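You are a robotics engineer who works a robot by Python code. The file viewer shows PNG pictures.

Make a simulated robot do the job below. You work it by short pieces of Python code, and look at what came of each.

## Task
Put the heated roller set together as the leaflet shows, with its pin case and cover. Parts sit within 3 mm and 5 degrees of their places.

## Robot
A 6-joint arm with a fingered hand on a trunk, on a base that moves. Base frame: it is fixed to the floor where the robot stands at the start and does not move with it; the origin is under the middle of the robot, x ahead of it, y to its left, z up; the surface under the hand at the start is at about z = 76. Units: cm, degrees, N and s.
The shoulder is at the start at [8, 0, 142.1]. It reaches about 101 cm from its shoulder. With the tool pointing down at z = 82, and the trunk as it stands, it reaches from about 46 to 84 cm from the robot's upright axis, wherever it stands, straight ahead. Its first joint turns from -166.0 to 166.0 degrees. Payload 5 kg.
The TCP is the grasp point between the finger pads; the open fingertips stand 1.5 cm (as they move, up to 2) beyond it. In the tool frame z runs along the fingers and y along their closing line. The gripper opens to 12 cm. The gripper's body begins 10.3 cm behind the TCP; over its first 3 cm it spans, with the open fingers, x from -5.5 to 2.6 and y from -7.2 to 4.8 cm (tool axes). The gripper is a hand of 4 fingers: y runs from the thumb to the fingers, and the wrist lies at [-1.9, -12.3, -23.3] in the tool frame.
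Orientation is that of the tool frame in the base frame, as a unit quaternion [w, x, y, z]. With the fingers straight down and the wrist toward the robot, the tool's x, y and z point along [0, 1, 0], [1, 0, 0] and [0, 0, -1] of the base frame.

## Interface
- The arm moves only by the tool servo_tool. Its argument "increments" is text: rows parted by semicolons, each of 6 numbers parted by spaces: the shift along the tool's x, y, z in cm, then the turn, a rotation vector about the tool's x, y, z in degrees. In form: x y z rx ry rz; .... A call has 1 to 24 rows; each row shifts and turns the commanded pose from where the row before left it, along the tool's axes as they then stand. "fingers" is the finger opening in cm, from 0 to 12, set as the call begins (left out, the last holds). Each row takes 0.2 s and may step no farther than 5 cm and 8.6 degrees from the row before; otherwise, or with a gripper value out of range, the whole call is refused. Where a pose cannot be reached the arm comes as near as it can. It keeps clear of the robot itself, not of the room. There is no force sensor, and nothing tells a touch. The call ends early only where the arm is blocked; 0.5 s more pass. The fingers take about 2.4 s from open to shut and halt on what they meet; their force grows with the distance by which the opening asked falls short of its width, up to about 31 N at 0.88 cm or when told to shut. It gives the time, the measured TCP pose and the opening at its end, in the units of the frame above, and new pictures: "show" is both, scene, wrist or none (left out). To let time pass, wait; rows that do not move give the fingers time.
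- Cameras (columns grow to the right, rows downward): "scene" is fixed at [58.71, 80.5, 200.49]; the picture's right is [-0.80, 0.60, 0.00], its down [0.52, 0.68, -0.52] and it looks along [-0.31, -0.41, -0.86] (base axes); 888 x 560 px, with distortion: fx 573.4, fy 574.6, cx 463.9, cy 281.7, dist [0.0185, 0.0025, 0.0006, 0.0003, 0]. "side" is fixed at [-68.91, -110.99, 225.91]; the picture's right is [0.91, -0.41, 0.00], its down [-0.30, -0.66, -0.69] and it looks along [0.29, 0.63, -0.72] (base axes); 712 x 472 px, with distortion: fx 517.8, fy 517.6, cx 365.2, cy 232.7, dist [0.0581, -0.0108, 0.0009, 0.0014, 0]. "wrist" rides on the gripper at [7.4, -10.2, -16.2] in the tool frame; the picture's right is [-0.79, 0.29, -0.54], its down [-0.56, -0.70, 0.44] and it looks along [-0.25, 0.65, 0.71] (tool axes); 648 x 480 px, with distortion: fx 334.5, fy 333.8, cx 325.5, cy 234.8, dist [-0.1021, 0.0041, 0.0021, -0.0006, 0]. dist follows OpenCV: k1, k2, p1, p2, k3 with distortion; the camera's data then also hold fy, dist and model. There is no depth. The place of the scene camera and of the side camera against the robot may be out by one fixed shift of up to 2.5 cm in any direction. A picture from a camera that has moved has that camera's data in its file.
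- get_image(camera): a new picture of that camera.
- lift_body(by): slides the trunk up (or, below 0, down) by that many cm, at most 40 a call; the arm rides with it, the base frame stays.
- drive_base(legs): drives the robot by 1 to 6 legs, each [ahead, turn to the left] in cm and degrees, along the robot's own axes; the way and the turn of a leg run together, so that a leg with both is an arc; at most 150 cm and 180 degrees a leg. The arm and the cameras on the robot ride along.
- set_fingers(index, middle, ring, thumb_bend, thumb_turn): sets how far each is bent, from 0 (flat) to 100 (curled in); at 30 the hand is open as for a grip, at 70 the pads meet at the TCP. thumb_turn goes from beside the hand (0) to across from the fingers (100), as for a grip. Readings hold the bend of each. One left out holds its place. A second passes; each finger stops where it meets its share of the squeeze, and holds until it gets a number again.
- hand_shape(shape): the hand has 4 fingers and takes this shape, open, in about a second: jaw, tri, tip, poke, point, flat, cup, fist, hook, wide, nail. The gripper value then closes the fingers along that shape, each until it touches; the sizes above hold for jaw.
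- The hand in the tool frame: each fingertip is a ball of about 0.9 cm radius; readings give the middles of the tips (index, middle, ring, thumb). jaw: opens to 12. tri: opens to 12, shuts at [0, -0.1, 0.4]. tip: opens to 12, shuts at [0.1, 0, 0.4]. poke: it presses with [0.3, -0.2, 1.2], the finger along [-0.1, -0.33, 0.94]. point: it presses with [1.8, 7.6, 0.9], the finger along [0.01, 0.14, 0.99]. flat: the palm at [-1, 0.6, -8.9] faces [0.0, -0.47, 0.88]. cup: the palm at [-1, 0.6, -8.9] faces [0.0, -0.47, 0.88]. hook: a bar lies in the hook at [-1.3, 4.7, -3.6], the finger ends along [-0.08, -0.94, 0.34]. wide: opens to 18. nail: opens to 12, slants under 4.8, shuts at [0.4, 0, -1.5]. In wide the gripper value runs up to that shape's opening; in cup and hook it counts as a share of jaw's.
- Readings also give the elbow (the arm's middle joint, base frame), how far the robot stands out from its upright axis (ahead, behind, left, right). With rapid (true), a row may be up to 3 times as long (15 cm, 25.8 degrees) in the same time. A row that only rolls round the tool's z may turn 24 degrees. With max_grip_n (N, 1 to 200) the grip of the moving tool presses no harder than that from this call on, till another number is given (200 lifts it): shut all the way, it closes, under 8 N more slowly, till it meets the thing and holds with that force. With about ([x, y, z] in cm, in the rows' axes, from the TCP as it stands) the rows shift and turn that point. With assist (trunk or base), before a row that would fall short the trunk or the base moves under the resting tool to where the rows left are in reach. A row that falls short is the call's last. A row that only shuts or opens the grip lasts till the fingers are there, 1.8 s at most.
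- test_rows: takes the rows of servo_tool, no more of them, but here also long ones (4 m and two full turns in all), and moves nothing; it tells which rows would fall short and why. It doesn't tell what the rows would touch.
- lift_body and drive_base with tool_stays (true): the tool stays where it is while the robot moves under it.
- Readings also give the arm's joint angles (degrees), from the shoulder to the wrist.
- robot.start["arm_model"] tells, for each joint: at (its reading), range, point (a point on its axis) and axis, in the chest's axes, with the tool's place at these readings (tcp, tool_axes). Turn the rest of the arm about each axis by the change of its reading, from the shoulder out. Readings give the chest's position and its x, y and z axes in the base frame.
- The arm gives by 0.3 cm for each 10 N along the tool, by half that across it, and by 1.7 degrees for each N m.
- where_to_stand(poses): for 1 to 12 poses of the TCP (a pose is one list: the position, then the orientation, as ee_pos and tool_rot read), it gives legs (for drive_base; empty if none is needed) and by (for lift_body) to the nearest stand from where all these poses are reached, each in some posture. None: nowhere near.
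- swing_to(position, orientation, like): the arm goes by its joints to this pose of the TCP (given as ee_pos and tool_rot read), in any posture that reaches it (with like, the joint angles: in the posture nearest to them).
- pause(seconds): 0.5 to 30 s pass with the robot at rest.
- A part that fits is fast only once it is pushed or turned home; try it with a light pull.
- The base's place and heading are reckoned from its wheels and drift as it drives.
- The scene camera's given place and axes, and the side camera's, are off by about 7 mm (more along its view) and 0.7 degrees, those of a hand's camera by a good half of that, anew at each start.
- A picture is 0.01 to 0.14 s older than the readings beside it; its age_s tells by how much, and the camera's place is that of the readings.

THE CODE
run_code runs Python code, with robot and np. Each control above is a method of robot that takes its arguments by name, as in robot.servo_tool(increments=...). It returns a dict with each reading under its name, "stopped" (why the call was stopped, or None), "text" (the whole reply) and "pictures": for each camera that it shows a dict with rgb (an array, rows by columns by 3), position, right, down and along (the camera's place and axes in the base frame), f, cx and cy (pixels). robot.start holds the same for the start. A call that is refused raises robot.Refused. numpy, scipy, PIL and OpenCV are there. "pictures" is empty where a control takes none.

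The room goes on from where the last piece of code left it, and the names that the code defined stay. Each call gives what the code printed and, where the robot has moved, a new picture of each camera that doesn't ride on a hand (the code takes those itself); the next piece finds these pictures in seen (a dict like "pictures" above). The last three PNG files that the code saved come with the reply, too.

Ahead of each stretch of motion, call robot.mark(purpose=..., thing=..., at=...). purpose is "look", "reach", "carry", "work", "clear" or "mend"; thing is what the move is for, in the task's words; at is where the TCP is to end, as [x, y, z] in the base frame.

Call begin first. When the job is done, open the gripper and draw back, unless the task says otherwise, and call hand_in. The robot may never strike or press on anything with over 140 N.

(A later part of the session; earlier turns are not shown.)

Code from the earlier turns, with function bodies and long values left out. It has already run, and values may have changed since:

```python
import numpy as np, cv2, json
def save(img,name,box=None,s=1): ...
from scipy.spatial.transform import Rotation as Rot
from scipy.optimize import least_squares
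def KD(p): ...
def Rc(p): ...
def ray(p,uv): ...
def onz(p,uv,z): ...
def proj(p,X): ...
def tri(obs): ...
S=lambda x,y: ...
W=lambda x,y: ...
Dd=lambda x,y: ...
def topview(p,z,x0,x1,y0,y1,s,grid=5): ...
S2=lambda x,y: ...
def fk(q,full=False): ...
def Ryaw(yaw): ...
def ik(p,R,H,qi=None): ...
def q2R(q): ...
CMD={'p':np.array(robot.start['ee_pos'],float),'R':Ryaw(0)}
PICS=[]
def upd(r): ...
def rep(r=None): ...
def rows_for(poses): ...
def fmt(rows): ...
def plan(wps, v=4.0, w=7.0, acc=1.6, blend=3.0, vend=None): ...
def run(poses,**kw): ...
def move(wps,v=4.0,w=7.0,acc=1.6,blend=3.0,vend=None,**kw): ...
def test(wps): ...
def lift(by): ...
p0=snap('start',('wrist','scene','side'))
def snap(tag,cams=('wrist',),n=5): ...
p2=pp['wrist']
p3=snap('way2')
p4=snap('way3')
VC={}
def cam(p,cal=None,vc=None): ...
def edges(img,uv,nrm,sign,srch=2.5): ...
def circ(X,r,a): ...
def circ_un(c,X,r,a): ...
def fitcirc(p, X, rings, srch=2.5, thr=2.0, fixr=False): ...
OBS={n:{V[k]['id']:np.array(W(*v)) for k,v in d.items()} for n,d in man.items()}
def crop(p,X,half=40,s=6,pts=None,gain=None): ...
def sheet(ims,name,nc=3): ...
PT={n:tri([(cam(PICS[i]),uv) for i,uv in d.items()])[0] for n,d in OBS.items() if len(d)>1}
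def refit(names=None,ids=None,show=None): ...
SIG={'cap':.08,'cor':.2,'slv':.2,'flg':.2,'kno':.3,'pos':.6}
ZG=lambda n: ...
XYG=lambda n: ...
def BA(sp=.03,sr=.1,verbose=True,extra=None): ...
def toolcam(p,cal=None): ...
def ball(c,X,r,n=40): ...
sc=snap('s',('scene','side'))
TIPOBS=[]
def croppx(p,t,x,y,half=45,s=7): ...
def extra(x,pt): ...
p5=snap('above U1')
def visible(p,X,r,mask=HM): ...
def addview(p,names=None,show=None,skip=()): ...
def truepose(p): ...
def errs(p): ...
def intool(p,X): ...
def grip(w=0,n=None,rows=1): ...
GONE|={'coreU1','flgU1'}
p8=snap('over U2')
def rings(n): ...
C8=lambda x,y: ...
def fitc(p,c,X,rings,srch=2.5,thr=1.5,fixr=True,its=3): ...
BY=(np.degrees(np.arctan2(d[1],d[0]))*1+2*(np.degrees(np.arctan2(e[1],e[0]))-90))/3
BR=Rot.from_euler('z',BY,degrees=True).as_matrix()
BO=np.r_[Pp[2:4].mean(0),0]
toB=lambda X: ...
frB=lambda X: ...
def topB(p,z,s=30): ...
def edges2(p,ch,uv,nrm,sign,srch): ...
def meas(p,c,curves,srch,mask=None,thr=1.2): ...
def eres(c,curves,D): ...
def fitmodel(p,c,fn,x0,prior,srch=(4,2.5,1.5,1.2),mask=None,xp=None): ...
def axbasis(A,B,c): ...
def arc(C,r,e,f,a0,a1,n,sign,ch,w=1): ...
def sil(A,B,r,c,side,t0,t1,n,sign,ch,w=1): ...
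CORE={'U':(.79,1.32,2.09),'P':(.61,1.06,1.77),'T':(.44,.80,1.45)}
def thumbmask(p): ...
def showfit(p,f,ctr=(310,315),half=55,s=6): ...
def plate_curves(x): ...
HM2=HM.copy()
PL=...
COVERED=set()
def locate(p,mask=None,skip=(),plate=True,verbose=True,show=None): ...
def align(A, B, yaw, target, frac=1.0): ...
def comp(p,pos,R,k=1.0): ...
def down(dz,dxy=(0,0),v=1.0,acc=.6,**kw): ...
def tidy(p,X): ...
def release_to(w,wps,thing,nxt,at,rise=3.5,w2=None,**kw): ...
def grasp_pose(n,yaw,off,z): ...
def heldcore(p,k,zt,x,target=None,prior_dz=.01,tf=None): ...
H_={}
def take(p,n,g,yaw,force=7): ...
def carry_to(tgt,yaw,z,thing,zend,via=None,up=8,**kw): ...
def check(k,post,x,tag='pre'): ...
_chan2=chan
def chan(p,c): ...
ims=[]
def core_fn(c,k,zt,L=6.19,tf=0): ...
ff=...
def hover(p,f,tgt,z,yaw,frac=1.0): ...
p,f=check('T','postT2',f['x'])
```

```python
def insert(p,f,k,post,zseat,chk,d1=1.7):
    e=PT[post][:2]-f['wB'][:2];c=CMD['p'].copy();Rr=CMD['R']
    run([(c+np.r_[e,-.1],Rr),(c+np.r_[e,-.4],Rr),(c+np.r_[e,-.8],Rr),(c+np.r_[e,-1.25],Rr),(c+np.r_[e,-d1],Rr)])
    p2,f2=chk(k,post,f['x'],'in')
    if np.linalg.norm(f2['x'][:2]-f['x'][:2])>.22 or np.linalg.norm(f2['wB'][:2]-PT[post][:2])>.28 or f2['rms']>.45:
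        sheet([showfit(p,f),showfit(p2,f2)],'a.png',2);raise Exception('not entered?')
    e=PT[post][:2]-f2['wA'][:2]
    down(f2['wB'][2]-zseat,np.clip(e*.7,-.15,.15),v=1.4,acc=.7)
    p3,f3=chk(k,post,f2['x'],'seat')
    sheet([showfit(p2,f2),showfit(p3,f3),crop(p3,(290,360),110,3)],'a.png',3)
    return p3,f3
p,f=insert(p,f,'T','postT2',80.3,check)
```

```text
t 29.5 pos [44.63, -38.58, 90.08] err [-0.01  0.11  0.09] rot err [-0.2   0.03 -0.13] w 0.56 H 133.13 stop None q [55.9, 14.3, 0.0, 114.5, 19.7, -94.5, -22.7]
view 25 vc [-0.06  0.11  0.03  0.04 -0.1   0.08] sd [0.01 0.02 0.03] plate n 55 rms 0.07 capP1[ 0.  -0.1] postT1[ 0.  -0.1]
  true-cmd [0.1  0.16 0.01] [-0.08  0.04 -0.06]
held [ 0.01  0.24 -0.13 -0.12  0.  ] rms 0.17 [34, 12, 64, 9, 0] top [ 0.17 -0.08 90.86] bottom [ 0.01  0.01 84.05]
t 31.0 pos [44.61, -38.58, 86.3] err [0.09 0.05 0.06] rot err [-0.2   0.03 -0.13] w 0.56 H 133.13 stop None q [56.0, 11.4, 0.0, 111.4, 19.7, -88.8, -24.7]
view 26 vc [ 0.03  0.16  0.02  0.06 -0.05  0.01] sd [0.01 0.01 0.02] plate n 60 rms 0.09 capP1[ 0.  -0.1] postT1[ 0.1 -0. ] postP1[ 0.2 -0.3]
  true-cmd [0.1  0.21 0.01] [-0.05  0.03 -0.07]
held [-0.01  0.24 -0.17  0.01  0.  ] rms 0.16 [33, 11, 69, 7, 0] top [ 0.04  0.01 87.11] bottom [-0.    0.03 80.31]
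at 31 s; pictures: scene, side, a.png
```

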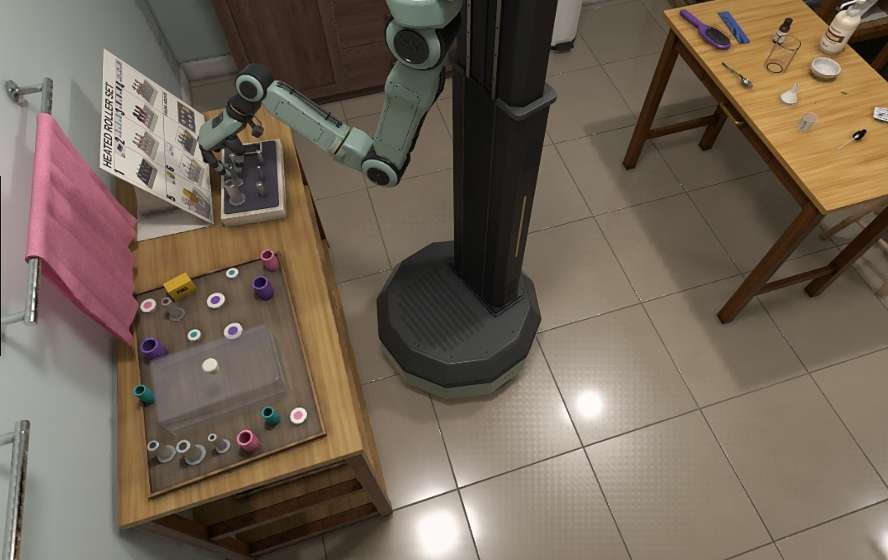

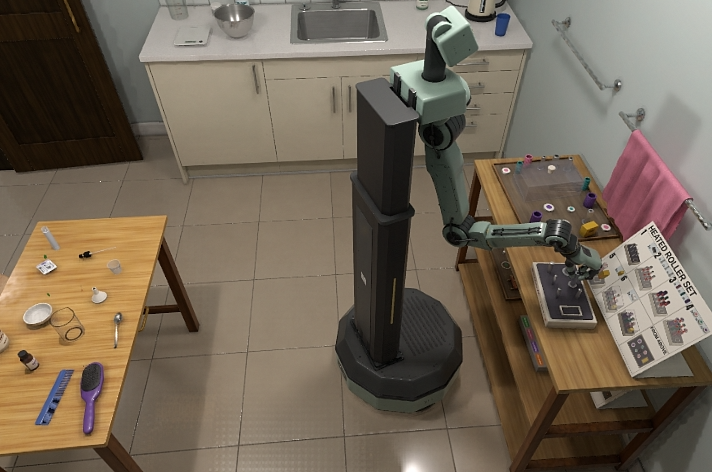

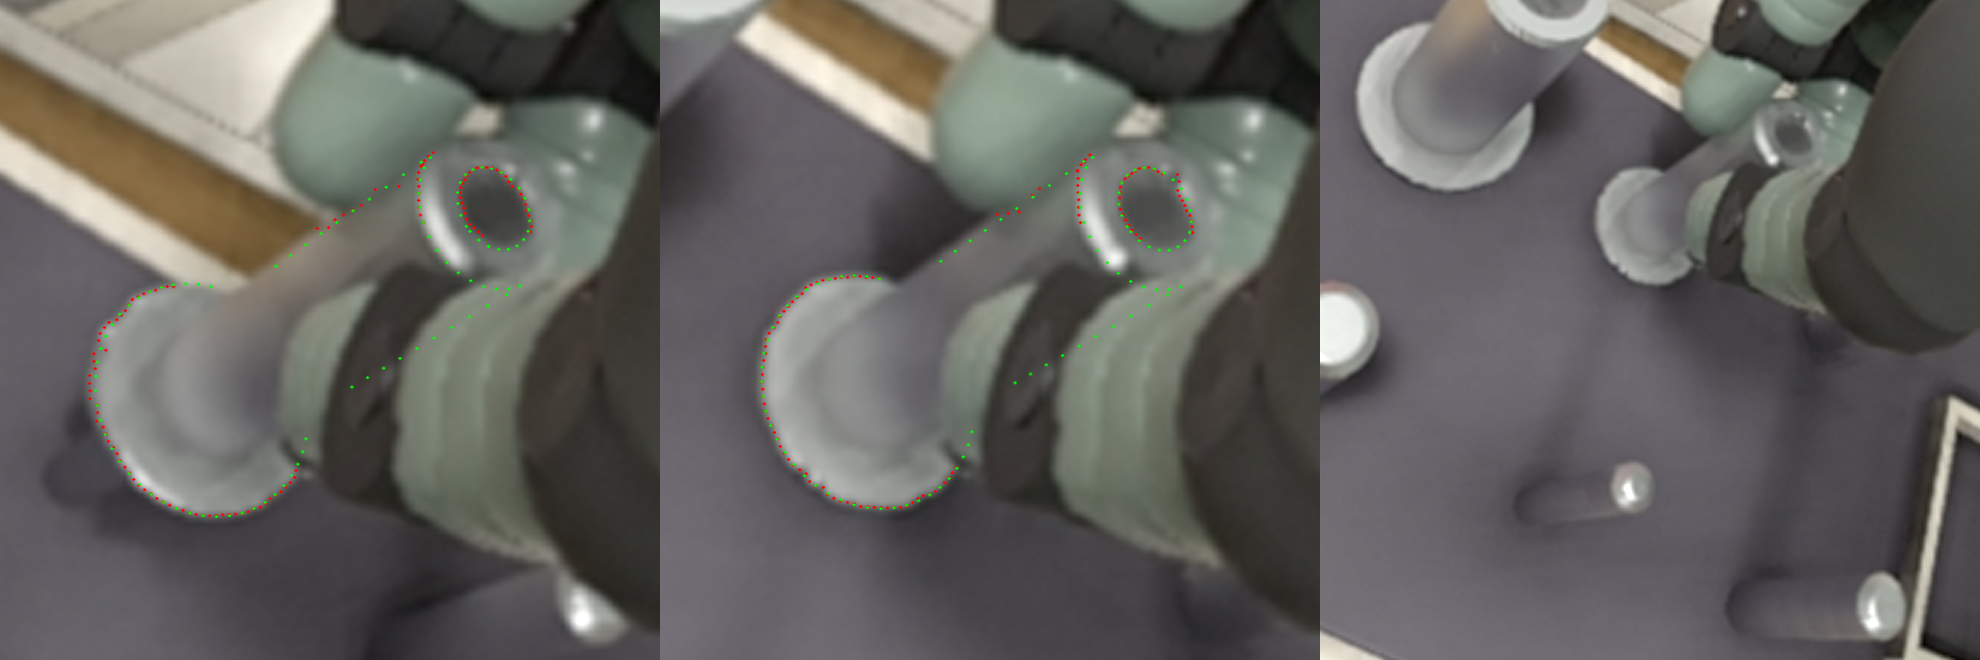

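```python
Va,Vb,Vc,Vd,Ve,Vf=[cam(x) for x in (p0['wrist'],p2,p3,p4,p5,p8)]
Sc=cam(sc['scene']);Sd=cam(sc['side'])
nW=np.array([np.cos(np.radians(-19.5)),np.sin(np.radians(-19.5))]);tW=np.array([-nW[1],nW[0]])
def T(n,*o):
    X,e=tri([(c,W(*uv) if c['cam']=='wrist' else uv) for c,uv in o]);print(n,X,'n %.1f t %.1f'%(X[:2]@nW,X[:2]@tW),e);return X
T('towel BL',(Va,(386,122)),(Vb,(313,132)),(Vc,(565,270)),(Vf,(142,30)))
T('towel TR',(Va,(1115,175)),(Vb,(1135,130)))
T('towel BR',(Va,(637,455)),(Vb,(668,422)),(Vd,(1005,846)))
T('towel lobe',(Va,(565,368)),(Vb,(590,358)),(Vf,(480,268)))
T('towel TL',(Vd,(1238,147)),(Sc,(29,256)))
T('rail end',(Va,(1238,385)),(Vb,(1226,294)),(Vf,(1185,127)))
T('leaf top',(Vf,(786,122)),(Vb,(888,280)))
T('leaf bot',(Vf,(466,575)),(Vb,(570,632)),(Va,(462,620)))
T('leaf bot2',(Vf,(933,806)),(Vb,(962,867)))
T('cover near bottom',(Vc,(147,497)),(Vd,(338,658)),(Ve,(380,608)))
T('cover near top',(Vc,(138,405)),(Vd,(365,593)),(Ve,(432,511)))
T('cover far top',(Vd,(527,222)),(Ve,(592,113)),(Vc,(308,66)))
T('box top a',(Va,(399,280)),(Vb,(394,313)),(Vf,(238,224)))
T('box top b',(Va,(431,300)),(Vb,(438,324)),(Vf,(289,238)))
T('box top c',(Vb,(377,378)),(Vf,(211,293)),(Va,(350,323)))
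T('box top d',(Vb,(422,391)),(Vf,(272,308)),(Va,(385,344)))
T('rail2',(Sc,(22,422)),(Sd,(618,86)))
for n in PT:
    if n[:3] in('cor','slv','cap','kno'): print(n,PT[n],'n %.1f t %.1f'%(PT[n][:2]@nW,PT[n][:2]@tW))
sheet([crop(x,[71.5,-19,80],45,6) for x in (p0['wrist'],p2,p3,p8)],'a.png',2)
```

```text
towel BL [84.21 -7.69 83.12] n 81.9 t 20.9 [array([-0.1, -0.2]), array([-0.4, -1. ]), array([0.3, 0.2]), array([0.3, 1.1])]
towel TR [ 71.58 -43.31 115.72] n 81.9 t -16.9 [array([-0.3,  0.3]), array([ 0.2, -0.2])]
towel BR [ 69.1  -37.06  84.26] n 77.5 t -11.9 [array([-3.9, -1.6]), array([4.1, 4.4]), array([ 0.6, -4.2])]
towel lobe [ 73.36 -30.42  83.28] n 79.3 t -4.2 [array([ 1.6, -0.1]), array([0.9, 1.3]), array([-3. , -0.7])]
towel TL [ 85.57 -10.32 115.87] n 84.1 t 18.8 [array([1.5, 0.3]), array([0.2, 0.7])]
rail end [ 68.2  -54.92 114.4 ] n 82.6 t -29.0 [array([-1.3,  1.8]), array([ 0.7, -0.5]), array([ 0.2, -1.3])]
leaf top [ 68.73 -38.27 102.74] n 77.6 t -13.1 [array([-0.2,  0.1]), array([ 0.2, -0.1])]
leaf bot [ 55.89 -33.79  75.63] n 64.0 t -13.2 [array([ 0.3, -0.3]), array([-0.2,  0.3]), array([-0.1, -0.1])]
leaf bot2 [ 40.73 -71.41  77.32] n 62.2 t -53.7 [array([-0., -0.]), array([0., 0.])]
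cover near bottom [58.55  6.6  77.11] n 53.0 t 25.8 [array([-0.5,  0.5]), array([ 0.3, -0.4]), array([ 0.3, -0. ])]
cover near top [59.38  7.36 84.43] n 53.5 t 26.8 [array([-0.5, -0. ]), array([ 1.4, -0.1]), array([-1.2,  0.2])]
cover far top [87.44 14.62 83.97] n 77.5 t 43.0 [array([ 1.6, -1.3]), array([0.2, 3.1]), array([-2.2, -1.1])]
box top a [ 73.27 -16.81  80.52] n 74.7 t 8.6 [array([-0.2,  0.2]), array([ 0. , -0.1]), array([ 0.1, -0.2])]
box top b [ 72.87 -19.66  81.25] n 75.3 t 5.8 [array([0.4, 0.1]), array([-0.4,  1.1]), array([-0.3, -1.3])]
box top c [ 66.86 -16.88  81.47] n 68.7 t 6.4 [array([-0.1,  0.6]), array([-0.5,  0.1]), array([ 0.7, -0.5])]
box top d [ 66.68 -19.7   81.92] n 69.4 t 3.7 [array([0.7, 1. ]), array([-3. , -0.9]), array([1.6, 0.4])]
rail2 [ 96.9   17.62 115.49] n 85.5 t 49.0 [array([-15.9,  -1. ]), array([-5.1,  2.4])]
capU1 [ 64.96 -10.86  77.85] n 64.9 t 11.4
capU2 [65.28 -0.81 77.85] n 61.8 t 21.0
capT1 [ 58.44 -15.67  77.85] n 60.3 t 4.7
capT2 [72.86 -5.32 77.85] n 70.5 t 19.3
capP1 [ 78.24 -19.18  77.85] n 80.2 t 8.0
coreU1 [58.8   0.38 83.26] n 55.3 t 20.0
coreT1 [ 54.31 -13.84  83.26] n 55.8 t 5.1
coreP1 [ 73.79 -13.31  83.26] n 74.0 t 12.1
coreT2 [78.69 22.12 83.26] n 66.8 t 47.1
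coreU2 [83.98 20.26 83.26] n 72.4 t 47.1
coreP2 [88.6  16.5  83.26] n 78.0 t 45.1
slvU1 [54.46 -5.66 82.27] n 53.2 t 12.8
slvU2 [81.21 -5.71 82.27] n 78.5 t 21.7
slvP1 [ 49.47 -11.75  82.27] n 50.6 t 5.4
slvT1 [86.7   3.16 82.27] n 80.7 t 31.9
knob [72.1  10.28 88.04] n 64.5 t 33.8
slvP2 [73.75 25.68 82.27] n 60.9 t 48.8
slvT2 [67.65 23.7  82.27] n 55.9 t 44.9
capP2 [63.11 26.22 77.85] n 50.7 t 45.8
at 31 s; pictures: a.png
```

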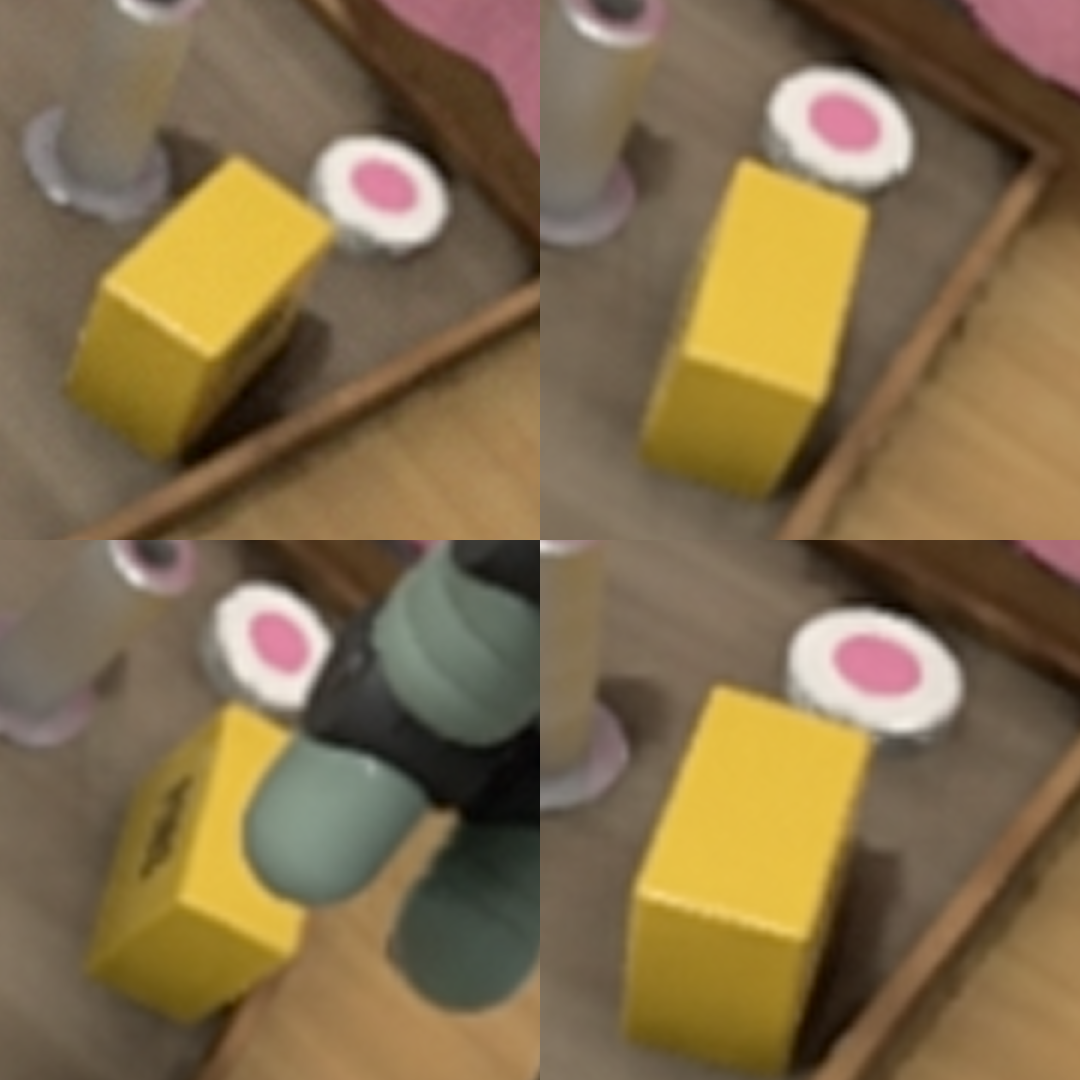

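```python
import matplotlib; matplotlib.use('Agg'); import matplotlib.pyplot as plt
def towel_edge(p):
    f=p['f32'];m=((f[...,0]>1.45*f[...,1])&(f[...,2]>1.0*f[...,1])&(f[...,0]>1.25*f[...,2])).astype(np.uint8)
    n,l,st,_=cv2.connectedComponentsWithStats(m);k=1+st[1:,4].argmax()
    cs=max(cv2.findContours((l==k).astype(np.uint8),cv2.RETR_EXTERNAL,cv2.CHAIN_APPROX_NONE)[0],key=len)[:,0].astype(float)
    return cs
fig,ax=plt.subplots(3,1,figsize=(13,12))
for a,z in zip(ax,(81.5,83.1,85)):
    for p in (p0['wrist'],p2,p3,p8,PICS[16],PICS[18],PICS[20],sc['scene']):
        X=onz(cam(p),towel_edge(p),z);a.plot(X[:,:2]@tW,X[:,:2]@nW,'.',ms=2,label=str(p['id']))
    a.set_xlim(30,-22);a.set_ylim(74,90);a.set_title(z);a.grid();a.set_aspect('equal')
ax[0].legend();plt.tight_layout();plt.savefig('a.png');plt.close()
save(sc['side']['rgb'],'b.png',(540,90,712,270),6)
```

```text
Traceback (most recent call last):
  File "code31", line 2, in <module>
    import matplotlib; matplotlib.use('Agg'); import matplotlib.pyplot as plt
    ^^^^^^^^^^^^^^^^^
ModuleNotFoundError: No module named 'matplotlib'
at 31 s; pictures: none, as the robot has not moved
```

```python
def towel_edge(p):
    f=p['f32'];m=((f[...,0]>1.45*f[...,1])&(f[...,2]>1.0*f[...,1])&(f[...,0]>1.25*f[...,2])).astype(np.uint8)
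    n,l,st,_=cv2.connectedComponentsWithStats(m);k=1+st[1:,4].argmax()
    cs=max(cv2.findContours((l==k).astype(np.uint8),cv2.RETR_EXTERNAL,cv2.CHAIN_APPROX_NONE)[0],key=len)[:,0].astype(float)
    return cs
COL=[(255,0,0),(0,160,0),(0,0,255),(200,120,0),(160,0,160),(0,160,160),(0,0,0),(120,120,120)]
def towelplot(ps,zs,name):
    ims=[]
    for z in zs:
        im=np.full((400,1300,3),255,np.uint8)
        for n in range(74,91,2): cv2.line(im,(0,(90-n)*25),(1300,(90-n)*25),(220,220,220));cv2.putText(im,str(n),(0,(90-n)*25),0,.5,(0,0,0))
        for t in range(-20,31,5): cv2.line(im,((30-t)*25,0),((30-t)*25,400),(220,220,220));cv2.putText(im,str(t),((30-t)*25,395),0,.5,(0,0,0))
        cv2.putText(im,'z=%s'%z,(60,20),0,.7,(0,0,0))
        for p,col in zip(ps,COL):
            X=onz(cam(p),towel_edge(p),z)
            for t,n in zip(X[:,:2]@tW,X[:,:2]@nW):
                if abs(t)<40 and abs(n-80)<20: cv2.circle(im,(int((30-t)*25),int((90-n)*25)),2,col,-1)
        ims.append(im)
    sheet(ims,name,1)
towelplot((p0['wrist'],p2,p3,p8,PICS[16],PICS[18],PICS[20]),(81.5,83.1,85),'a.png')
save(sc['side']['rgb'],'b.png',(540,90,712,270),6)
```

```text
at 31 s; pictures: a.png, b.png
```

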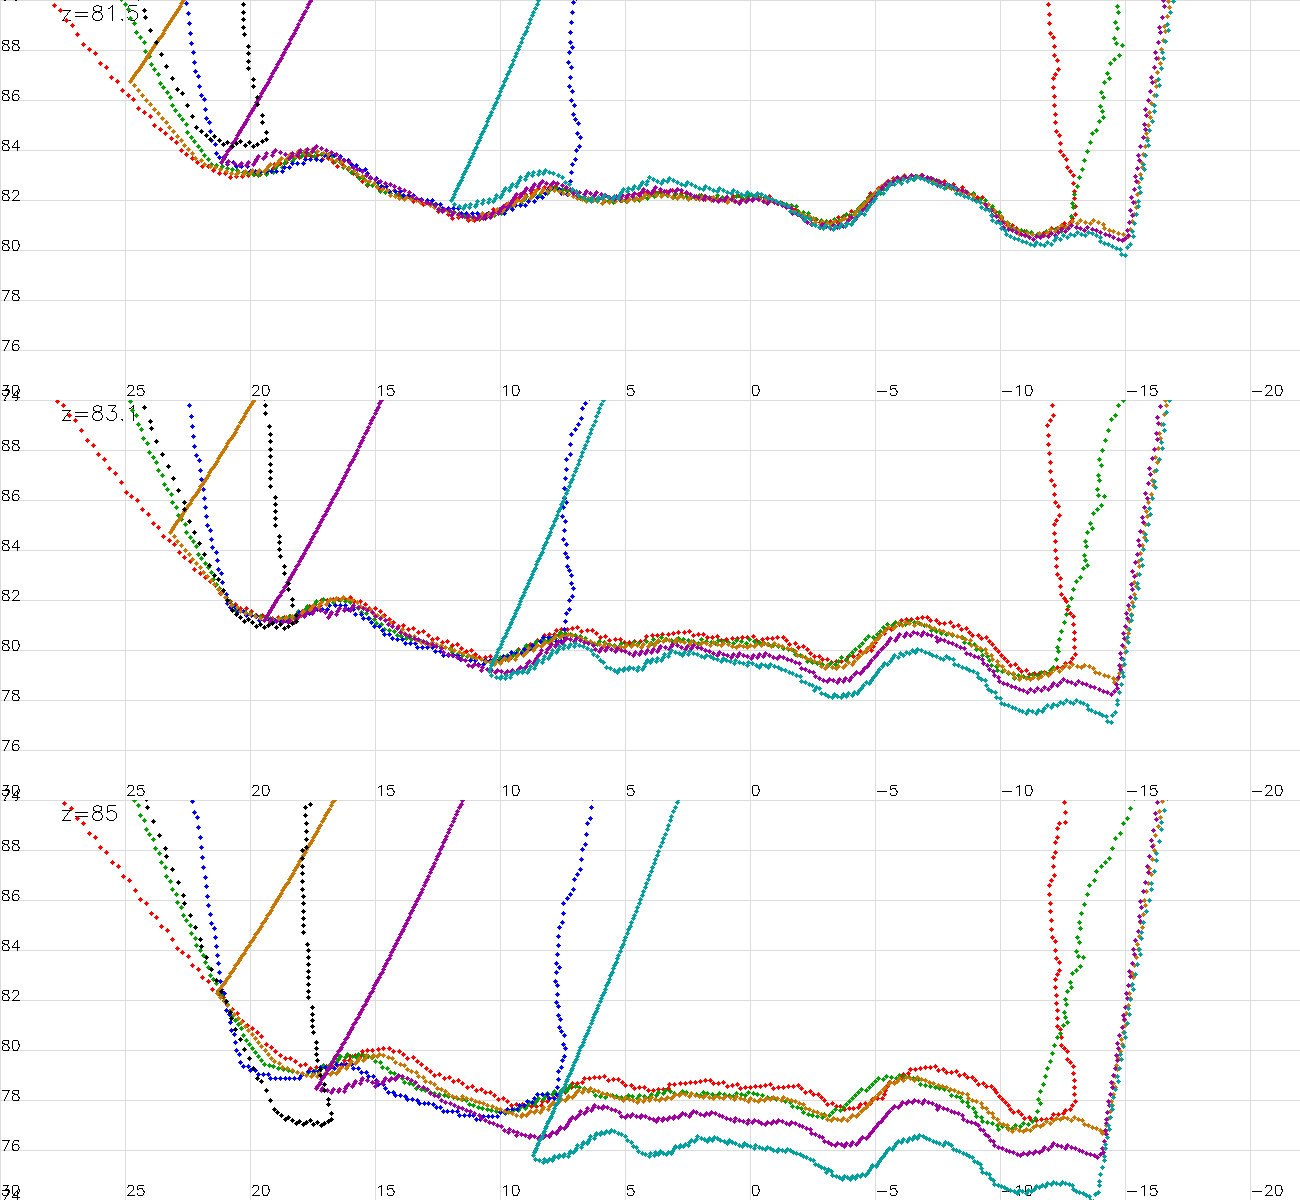

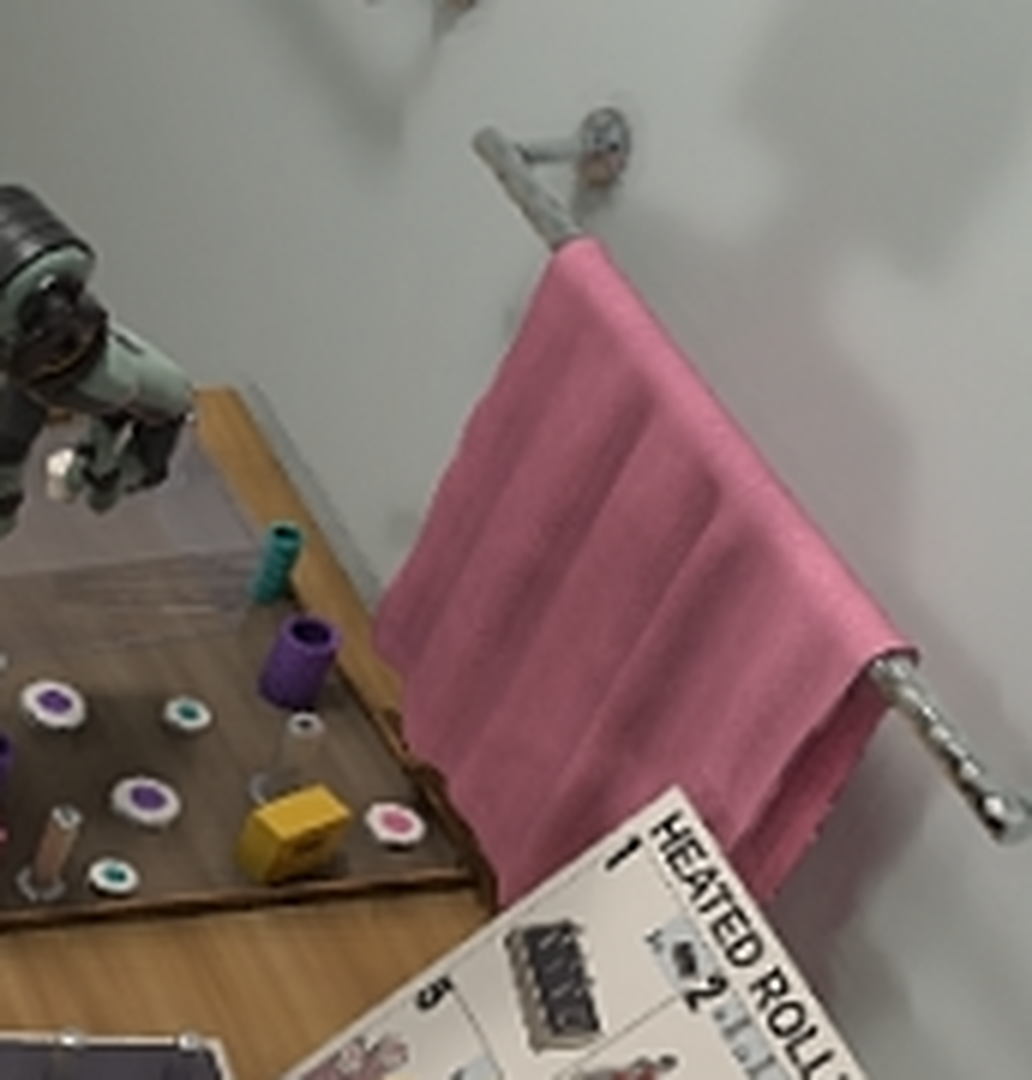

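```python
g=grasp_pose('coreP1',-55,(.05,.08),82.5)
test([(CMD['p']+[0,0,5],CMD['R']),((58,-25,92),-40),(g+[-1,0,7],-55),(g,-55)])
q=release_to(3.4,[((58,-25,92),-40),(g+[-1,0,7],-55),(g+[0,0,2.8],-55)],'small roller core','medium roller core',g,rise=5,blend=4)
pb=snap('above P1');locate(pb)
save(pb['rgb'],'a.png',s=2)
```

```text
every row is in reach
fingertips at the last pose, as now bent (base frame): [[75.2, -13.2, 82.0], [73.4, -14.7, 82.1], [70.7, -14.6, 90.2], [72.8, -11.9, 82.2]]
open 3.37 32.5
t 35.9 pos [73.53, -13.13, 85.22] err [-0.18  0.14 -0.08] rot err [-0.03  0.11 -0.2 ] w 3.38 H 133.13 stop None q [4.2, 30.6, 0.0, 80.2, -28.1, -86.1, 46.6]
view 28 vc [ 0.05 -0.03 -0.    0.   -0.01  0.06] sd [0.07 0.07 0.06] plate n 25 rms 0.05 
  true-cmd [-0.14  0.01 -0.14] [-0.11  0.15 -0.09]
at 36 s; pictures: scene, side, a.png
```

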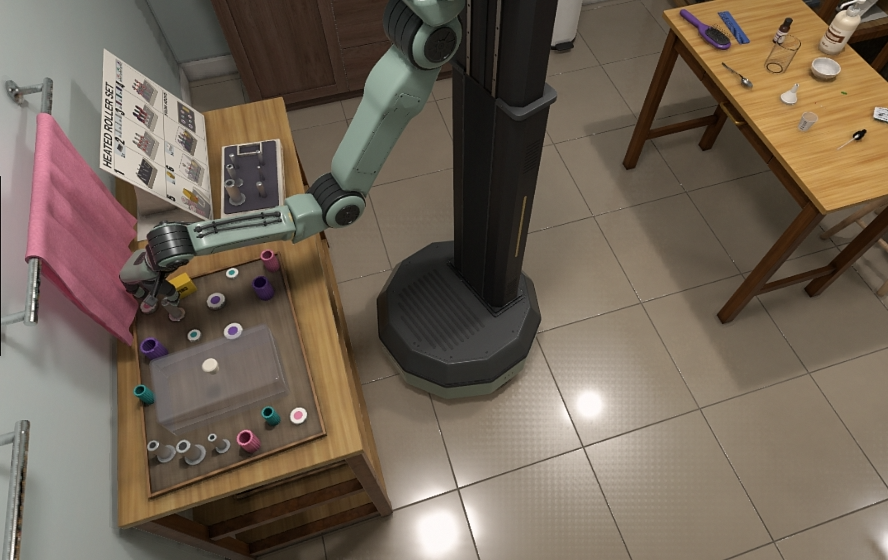

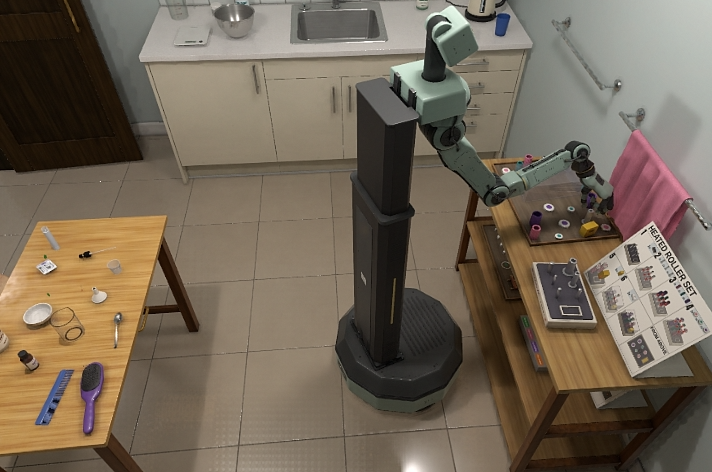

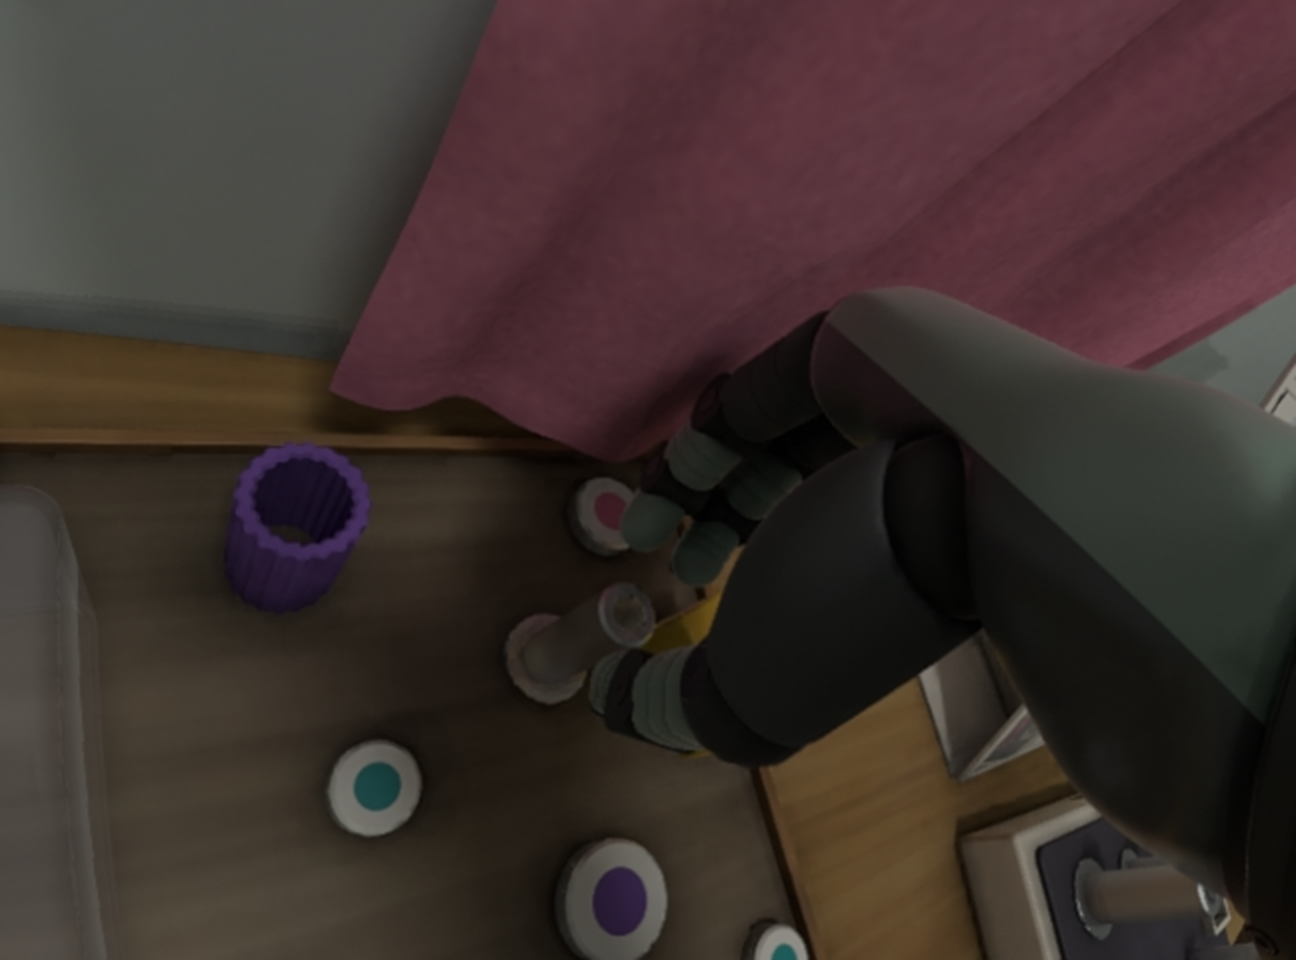

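```python
c=cam(pb);ims=[]
for n in ['capT2','capU1','slvU2','flgP1','coreP1','capT1']:
    f=fitc(pb,c,PT[n],rings(n),srch=5,fixr=False);print(n,proj(c,PT[n]),f and (f['uv']-proj(c,PT[n])[0],f['r'],f['rms'],f['n']),visible(pb,PT[n],rings(n)[0][0],HM2))
    ims.append(crop(pb,PT[n],40,5,[f['E'],proj(c,circ(PT[n],rings(n)[0][0],np.linspace(0,6.28,30)))]))
sheet(ims,'a.png',3)
```

```text
capT2 [[184.52 393.37]] (array([ 3.83, -0.74]), array([0.73]), np.float64(0.05732751787366425), 48) True
capU1 [[307.33 451.32]] (array([ 2.39, -1.24]), array([1.12]), np.float64(0.054364676474753425), 48) True
slvU2 [[147.69 248.72]] (array([4.25, 0.93]), array([1.36]), np.float64(0.3701358014747038), 48) True
flgP1 [[271.59 329.02]] (array([ 2.13, -0.77]), array([1.79]), np.float64(0.12289645704070627), 40) False
coreP1 [[311.43 307.23]] (array([ 2.13, -0.71]), array([0.57, 1.11]), np.float64(0.17562830443426639), 87) False
capT1 [[390.22 482.92]] (array([ 1.54, -1.73]), array([0.7]), np.float64(0.035151150164650896), 19) False
at 36 s; pictures: a.png
```

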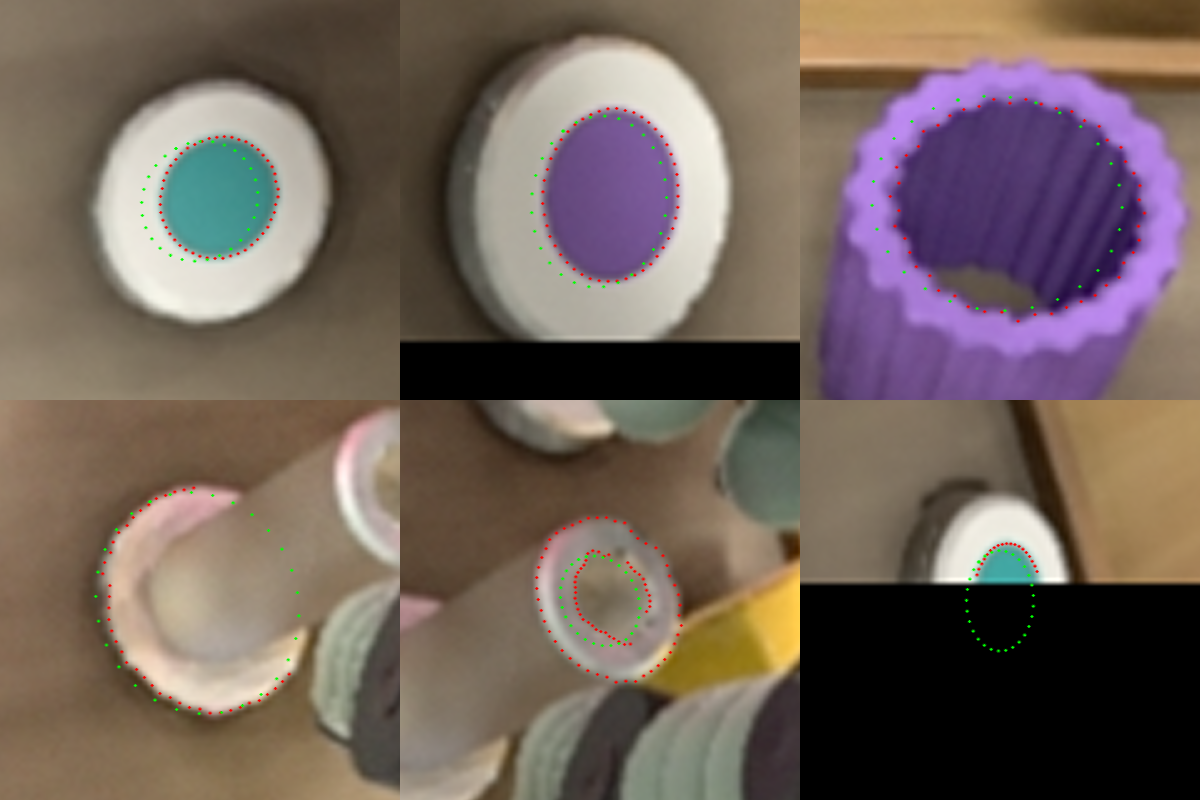

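```python
def locate(p,mask=None,skip=(),plate=True,verbose=True,store=True):
    mask=HM2 if mask is None else mask
    i=p['id'];VC[i]=np.zeros(6);pts=[]
    for it,srch in enumerate((6,2.5,1.5)):
        c=cam(p)
        if it<2:
            old=dict(pts);pts=[]
            for n in PT:
                if n in GONE or n in skip or n[:3] in('flg',) or n in COVERED: continue
                if it==0 and n[:3] not in('cap','slv','kno'): continue
                rg=rings(n)
                if not visible(p,PT[n],rg[0][0],mask): continue
                X=onz(c,old[n],PT[n][2])[0] if n in old else PT[n]
                f=fitc(p,c,X,rg,srch=min(srch,.75*rg[0][0]*334/np.linalg.norm(X-c['position'])) if n[:3]!='pos' else 2,its=3 if it==0 else 2)
                if f and f['rms']<{'cap':.15,'slv':.42}.get(n[:3],.3) and f['n']>36 and np.linalg.norm(f['uv']-proj(c,PT[n])[0])<srch+1: pts.append((n,f['uv']))
        cv=plate_curves(PL) if plate else [];D=meas(p,c,cv,min(srch,4),mask,6)
        def f(v):
            c=cam(p,vc=v);o=[eres(c,cv,D)/.5]
            if pts: o.append(((proj(c,[PT[n] for n,u in pts])-[u for n,u in pts])/np.array([max(SIG[n[:3]],.12) for n,u in pts])[:,None]).ravel())
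            return np.concatenate(o+[v/([.08]*3+[.1]*3)])
        s=least_squares(f,VC[i],loss='soft_l1',f_scale=1.0);VC[i]=s.x
    c=cam(p);sd=np.sqrt(np.diag(np.linalg.inv(s.jac.T@s.jac)))
    e=eres(c,cv,D)
    if store:
        for n,u in pts:
            if np.linalg.norm(proj(c,PT[n])[0]-u)<1.5: OBS[n][i]=u
    if verbose: print('view',i,'vc',VC[i],'sd',sd[:3],'plate n',len(e),'rms %.2f'%(np.sqrt(np.median(e**2)) if len(e) else 0),' '.join('%s%s'%(n,np.round(proj(c,PT[n])[0]-u,1)) for n,u in pts));print('  true-cmd',*errs(p))
    return pts
for i in (16,17,18,20,21,23,24,25,26): locate(PICS[i],plate=i not in(20,21),verbose=False,skip=['postT2'])
locate(pb,plate=False)
OBS['flgP1'][pb['id']]=fitc(pb,cam(pb),PT['flgP1'],rings('flgP1'))['uv']
old={n:PT[n].copy() for n in PT}
s=BA(.07,.1,True,extra)
for n in PT: print(n,PT[n],PT[n]-old[n])
```

```text
view 28 vc [ 0.17  0.18  0.01  0.01 -0.01  0.  ] sd [0.04 0.03 0.08] plate n 0 rms 0.00 slvU2[-0. -0.]
  true-cmd [-0.03  0.22 -0.13] [-0.1   0.15 -0.15]
cost 49.82176807345474 246 wrist [-0.18  0.03 -0.65 -0.09 -0.05  0.14] +- [0.05 0.05 0.1  0.05 0.05 0.06] scene [ 0.  0. -0.  0.  0.  0.]
{'cap': (np.float64(77.932), np.float64(0.1)), 'cor': (np.float64(83.354), np.float64(0.1)), 'flg': (np.float64(77.151), np.float64(0.11)), 'kno': (np.float64(88.148), np.float64(0.11)), 'pos': (np.float64(85.391), np.float64(0.12)), 'slv': (np.float64(82.386), np.float64(0.1))}
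0 [-0.02 -0.    0.01 -0.04  0.   -0.01] capU1[-0.  0.] capU2[ 0. -0.] capT1[0. 0.] capT2[-0. -0.] capP1[0. 0.] coreU1[0.1 0.2] coreT1[0.  0.1] coreP1[ 0.  -0.1] slvU1[-0. -0.] slvU2[-0.2 -0. ] slvP1[-0.1 -0.1] slvT1[0.  0.1] postU1[-0.3 -0.2] postU2[-0.1 -0.1] postT1[0.3 0.1] postT2[ 0.1 -0. ] postP2[-0.   0.1] flgT1[-0.  0.] flgP1[-0.2 -0.2]
5 [ 0.03 -0.03 -0.   -0.1  -0.   -0.06] capU1[ 0. -0.] capU2[0. 0.] capT1[-0.  0.] capT2[-0.  0.] capP1[ 0. -0.] coreT1[-0.1  0.1] coreP1[ 0.2 -0.4] slvU1[ 0.  -0.1] slvU2[-0.   0.1] slvP1[-0.1 -0.1] slvT1[-0.  -0.1] postU1[0.1 0.1] postT1[-0.  -0.1] postT2[-0.1 -0.1] postP2[ 0.  -0.1] flgT1[ 0.1 -0. ] flgP1[-0.1  0.3]
8 [ 0.04  0.02  0.02  0.07  0.   -0.07] capU1[ 0. -0.] capU2[ 0. -0.] capT1[-0.  0.] capT2[-0.  0.] capP1[0. 0.] coreU1[-0.1  0.1] coreT1[-0.3 -0.3] coreP1[ 0.2 -0.3] coreT2[-0.2 -0.1] coreU2[ 0.  -0.1] coreP2[-0.  0.] slvU1[ 0.1 -0.1] slvU2[0.1 0.1] slvP1[0.2 0. ] slvT1[-0.1  0. ] knob[0.1 0. ] postU2[-0.   0.1] flgU1[0. 0.] flgT1[-0.1  0. ] flgP1[0.1 0.1]
9 [-0.02 -0.03  0.03 -0.03  0.07 -0.02] capU2[-0.  0.] capT1[-0. -0.] capT2[0.  0.1] coreU1[-0.1 -0. ] coreT1[-0.  -0.2] coreT2[-0.1 -0. ] coreU2[-0.1  0.1] coreP2[-0.  -0.1] slvU1[0.1 0.3] slvT1[0.  0.1] slvP2[-0.  0.] slvT2[0.  0.1] capP2[ 0. -0.] knob[-0.  -0.1] flgU1[ 0. -0.] flgT1[0.4 0.1] flgT2[0.1 0.1] flgU2[ 0. -0.]
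12 [ 0.06  0.02  0.1  -0.03 -0.11 -0.1 ] capT1[0. 0.] coreT2[0.2 0. ] coreP2[-0.1 -0.1] slvT1[-0.1 -0.1] slvP2[ 0. -0.] slvT2[-0.1 -0.1] capP2[0. 0.] knob[-0.2  0.2] flgU1[-0.2  0. ]
13 [-0.02 -0.08 -0.13 -0.05  0.04  0.05] capT1[-0.  0.] coreP2[0.  0.1] slvT1[-0.  -0.1] slvT2[0. 0.] capP2[-0.  0.] knob[ 0.  -0.1] flgU1[ 0.2 -0.1]
14 [-0.03 -0.08 -0.13 -0.06  0.02  0.04] capT1[-0. -0.] coreP2[0.1 0.1] slvT1[0. 0.] slvT2[ 0. -0.] capP2[-0.  0.] knob[ 0.1 -0.1]
15 [-0.03 -0.08 -0.01  0.04 -0.05 -0.  ] capU1[0. 0.] capT1[-0. -0.] capT2[ 0. -0.] capP1[ 0. -0.] coreT1[0.1 0.1] slvU2[0. 0.] postU1[0.2 0.1] postU2[ 0.2 -0.1] postT1[-0.1 -0.1] postT2[-0.   0.2] postP2[-0.1  0.1] flgT1[0.1 0.1] flgP1[-0.2  0.1] postP1[-0.   0.1]
16 [-0.02 -0.01 -0.05 -0.03  0.    0.  ] capU1[-0.  0.] capT1[ 0. -0.] capP1[-0.  0.] postT1[-0.1  0.1]
17 [ 0.05 -0.04  0.06 -0.02 -0.1   0.01] capU1[ 0. -0.] capT1[-0.  0.] capP1[-0. -0.] postT1[ 0. -0.] postP2[ 0.1 -0. ]
18 [-0.01 -0.02  0.05  0.06 -0.06  0.06] capU1[-0. -0.] capT1[0. 0.]
20 [-0.04  0.05  0.03  0.01 -0.01  0.  ] capU2[-0.  0.] capT2[ 0.  -0.1] slvU1[-0.1 -0.1] slvU2[0.1 0.1] slvP1[0. 0.] slvT1[0.  0.1]
21 [-0.02  0.03 -0.05 -0.01  0.1  -0.06] capU2[-0. -0.] capT2[ 0. -0.] slvU1[-0. -0.] slvU2[-0.2  0.2] slvT1[0.  0.1]
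23 [ 0.04 -0.04 -0.03 -0.02  0.07  0.05] capP1[-0.  0.] coreP1[ 0.1 -0. ] postU1[ 0.  -0.1] postT1[0.1 0. ] postP1[-0.  -0.1]
24 [ 0.02  0.1   0.01  0.05 -0.01  0.1 ] capP1[-0. -0.] postT1[-0.1 -0. ] postP1[ 0. -0.]
25 [-0.07  0.02  0.03  0.04 -0.03  0.04] capP1[-0. -0.] postT1[0.  0.1]
26 [ 0.    0.07  0.    0.02 -0.04 -0.01] capP1[-0. -0.] postT1[-0.1 -0. ] postP1[-0.  0.]
28 [ 0.03  0.08  0.06  0.02  0.02 -0.03] slvU2[-0.1 -0.1] flgP1[0.1 0.1]
capU1 [ 64.85 -10.84  77.93] [-0.11  0.02  0.09]
capU2 [65.18 -0.78 77.93] [-0.11  0.03  0.09]
capT1 [ 58.32 -15.65  77.93] [-0.12  0.03  0.09]
capT2 [72.75 -5.29 77.93] [-0.11  0.03  0.09]
capP1 [ 78.13 -19.17  77.93] [-0.11  0.01  0.09]
coreU1 [58.69  0.41 83.35] [-0.11  0.03  0.09]
coreT1 [ 54.19 -13.81  83.35] [-0.12  0.03  0.09]
coreP1 [ 73.69 -13.28  83.35] [-0.1   0.02  0.09]
coreT2 [78.61 22.18 83.35] [-0.08  0.05  0.09]
coreU2 [83.91 20.31 83.35] [-0.07  0.05  0.09]
coreP2 [88.53 16.54 83.35] [-0.07  0.04  0.09]
slvU1 [54.33 -5.64 82.39] [-0.12  0.02  0.11]
slvU2 [81.07 -5.69 82.39] [-0.14  0.02  0.11]
slvP1 [ 49.35 -11.72  82.39] [-0.13  0.03  0.11]
slvT1 [86.58  3.19 82.39] [-0.12  0.03  0.11]
knob [72.   10.31 88.15] [-0.1   0.03  0.1 ]
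postU1 [ 41.01 -30.36  85.39] [-0.14  0.02  0.09]
postU2 [ 47.13 -33.31  85.39] [-0.13  0.01  0.09]
postT1 [ 38.5  -35.59  85.39] [-0.13  0.01  0.09]
postT2 [ 44.63 -38.54  85.39] [-0.13  0.01  0.09]
postP2 [ 42.2  -43.58  85.39] [-0.14  0.01  0.09]
slvP2 [73.64 25.72 82.39] [-0.1   0.04  0.11]
slvT2 [67.54 23.74 82.39] [-0.11  0.04  0.11]
capP2 [63.02 26.28 77.93] [-0.1   0.07  0.09]
flgU1 [58.69  0.41 77.15] [-0.11  0.03  0.08]
flgT1 [ 54.19 -13.81  77.15] [-0.12  0.03  0.08]
flgP1 [ 73.69 -13.28  77.15] [-0.1   0.02  0.08]
flgT2 [78.61 22.18 77.15] [-0.08  0.05  0.08]
flgU2 [83.91 20.31 77.15] [-0.07  0.05  0.08]
postP1 [ 36.07 -40.66  85.39] [-0.15  0.01  0.09]
at 36 s; pictures: none, as the robot has not moved
```

```python
def locate(p,mask=None,skip=(),plate=True,verbose=True,store=True):
    mask=HM2 if mask is None else mask
    i=p['id'];VC[i]=np.zeros(6);pts=[]
    for it,srch in enumerate((6,2.5,1.5)):
        c=cam(p)
        if it<2:
            old=dict(pts);pts=[]
            for n in PT:
                if n in GONE or n in skip or n[:3] in('flg',) or n in COVERED: continue
                if it==0 and n[:3] not in('cap','slv','kno'): continue
                rg=rings(n)
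                if not visible(p,PT[n],rg[0][0],mask): continue
                X=onz(c,old[n],PT[n][2])[0] if n in old else PT[n]
                f=fitc(p,c,X,rg,srch=min(srch,.75*rg[0][0]*334/np.linalg.norm(X-c['position'])) if n[:3]!='pos' else 2,its=3 if it==0 else 2,fixr=False)
                if f and abs(f['r'][0]-rg[0][0])<.06 and f['rms']<{'cap':.15,'slv':.42}.get(n[:3],.3) and f['n']>36 and np.linalg.norm(f['uv']-proj(c,PT[n])[0])<srch+1: pts.append((n,f['uv']))
        cv=plate_curves(PL) if plate else [];D=meas(p,c,cv,min(srch,4),mask,6)
        def f(v):
            c=cam(p,vc=v);o=[eres(c,cv,D)/.5]
            if pts: o.append(((proj(c,[PT[n] for n,u in pts])-[u for n,u in pts])/np.array([max(SIG[n[:3]],.12) for n,u in pts])[:,None]).ravel())
            return np.concatenate(o+[v/([.08]*3+[.1]*3)])
        s=least_squares(f,VC[i],loss='soft_l1',f_scale=1.0);VC[i]=s.x
    c=cam(p);sd=np.sqrt(np.diag(np.linalg.inv(s.jac.T@s.jac)))
    e=eres(c,cv,D)
    if store:
        for n,u in pts:
            if np.linalg.norm(proj(c,PT[n])[0]-u)<1.5: OBS[n][i]=u
    if verbose: print('view',i,'vc',VC[i],'sd',sd[:3],'plate n',len(e),'rms %.2f'%(np.sqrt(np.median(e**2)) if len(e) else 0),' '.join('%s%s'%(n,np.round(proj(c,PT[n])[0]-u,1)) for n,u in pts));print('  true-cmd',*errs(p))
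    return pts
def rebase(ids=(0,5,8,15,16,17,23,26)):
    global BO,BR,BY,PL
    Pp=np.array([PT['post'+k][:2] for k in ['U1','U2','T1','T2','P1','P2']])
    d=(Pp[1::2]-Pp[0::2]).mean(0);e=(Pp[0]+Pp[1]-Pp[4]-Pp[5])/2
    BY=(np.degrees(np.arctan2(d[1],d[0]))*1+2*(np.degrees(np.arctan2(e[1],e[0]))-90))/3
    BR=Rot.from_euler('z',BY,degrees=True).as_matrix();BO=np.r_[Pp[2:4].mean(0),0]
    vs=[PICS[i] for i in ids]
    for it in range(2):
        Ds=[meas(p,cam(p),plate_curves(PL),2.5,HM2,6) for p in vs]
        s=least_squares(lambda x:np.concatenate([eres(cam(p),plate_curves(x),D) for p,D in zip(vs,Ds)]),PL,loss='cauchy',f_scale=.3);PL=s.x
    print('base',BO,BY,PL,np.sqrt(np.median(s.fun**2)))
locate(pb,plate=False)
for i in (20,21): locate(PICS[i],plate=False,verbose=False)
s=BA(.06,.08,False,extra);rebase();print(VC[pb['id']],errs(pb),PT['coreP1'],PT['postP2'])
c=toolcam(p4);print([np.round(proj(c,X)[0]-uv,1) for X,uv,s_ in TIPOBS])
```

```text
view 28 vc [ 0.04  0.08  0.03  0.05 -0.01 -0.01] sd [0.01 0.02 0.03] plate n 0 rms 0.00 capU1[ 0.1 -0. ] capT2[-0.2  0. ] slvU2[ 0.2 -0. ]
  true-cmd [-0.15  0.12 -0.1 ] [-0.06  0.15 -0.16]
cost 60.27611897798531 250 wrist [-0.19  0.03 -0.68 -0.08 -0.04  0.14] +- [0.05 0.05 0.09 0.05 0.04 0.05] scene [-0.  0.  0. -0.  0. -0.]
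{'cap': (np.float64(77.96), np.float64(0.1)), 'cor': (np.float64(83.371), np.float64(0.1)), 'flg': (np.float64(77.166), np.float64(0.1)), 'kno': (np.float64(88.172), np.float64(0.1)), 'pos': (np.float64(85.419), np.float64(0.11)), 'slv': (np.float64(82.399), np.float64(0.1))}
base [ 41.55 -37.04   0.  ] -25.635058251220382 [  7.07  -7.01   9.84 -14.35  80.34] 0.12405154361915607
[ 0.03  0.08  0.05  0.03  0.01 -0.  ] (array([-0.16,  0.12, -0.08]), array([-0.08,  0.17, -0.15])) [ 73.69 -13.26  83.37] [ 42.19 -43.56  85.42]
[array([ 0.7, -1. ]), array([0.7, 0.2]), array([0.1, 0.8]), array([-1.3, -0.7])]
at 36 s; pictures: none, as the robot has not moved
```

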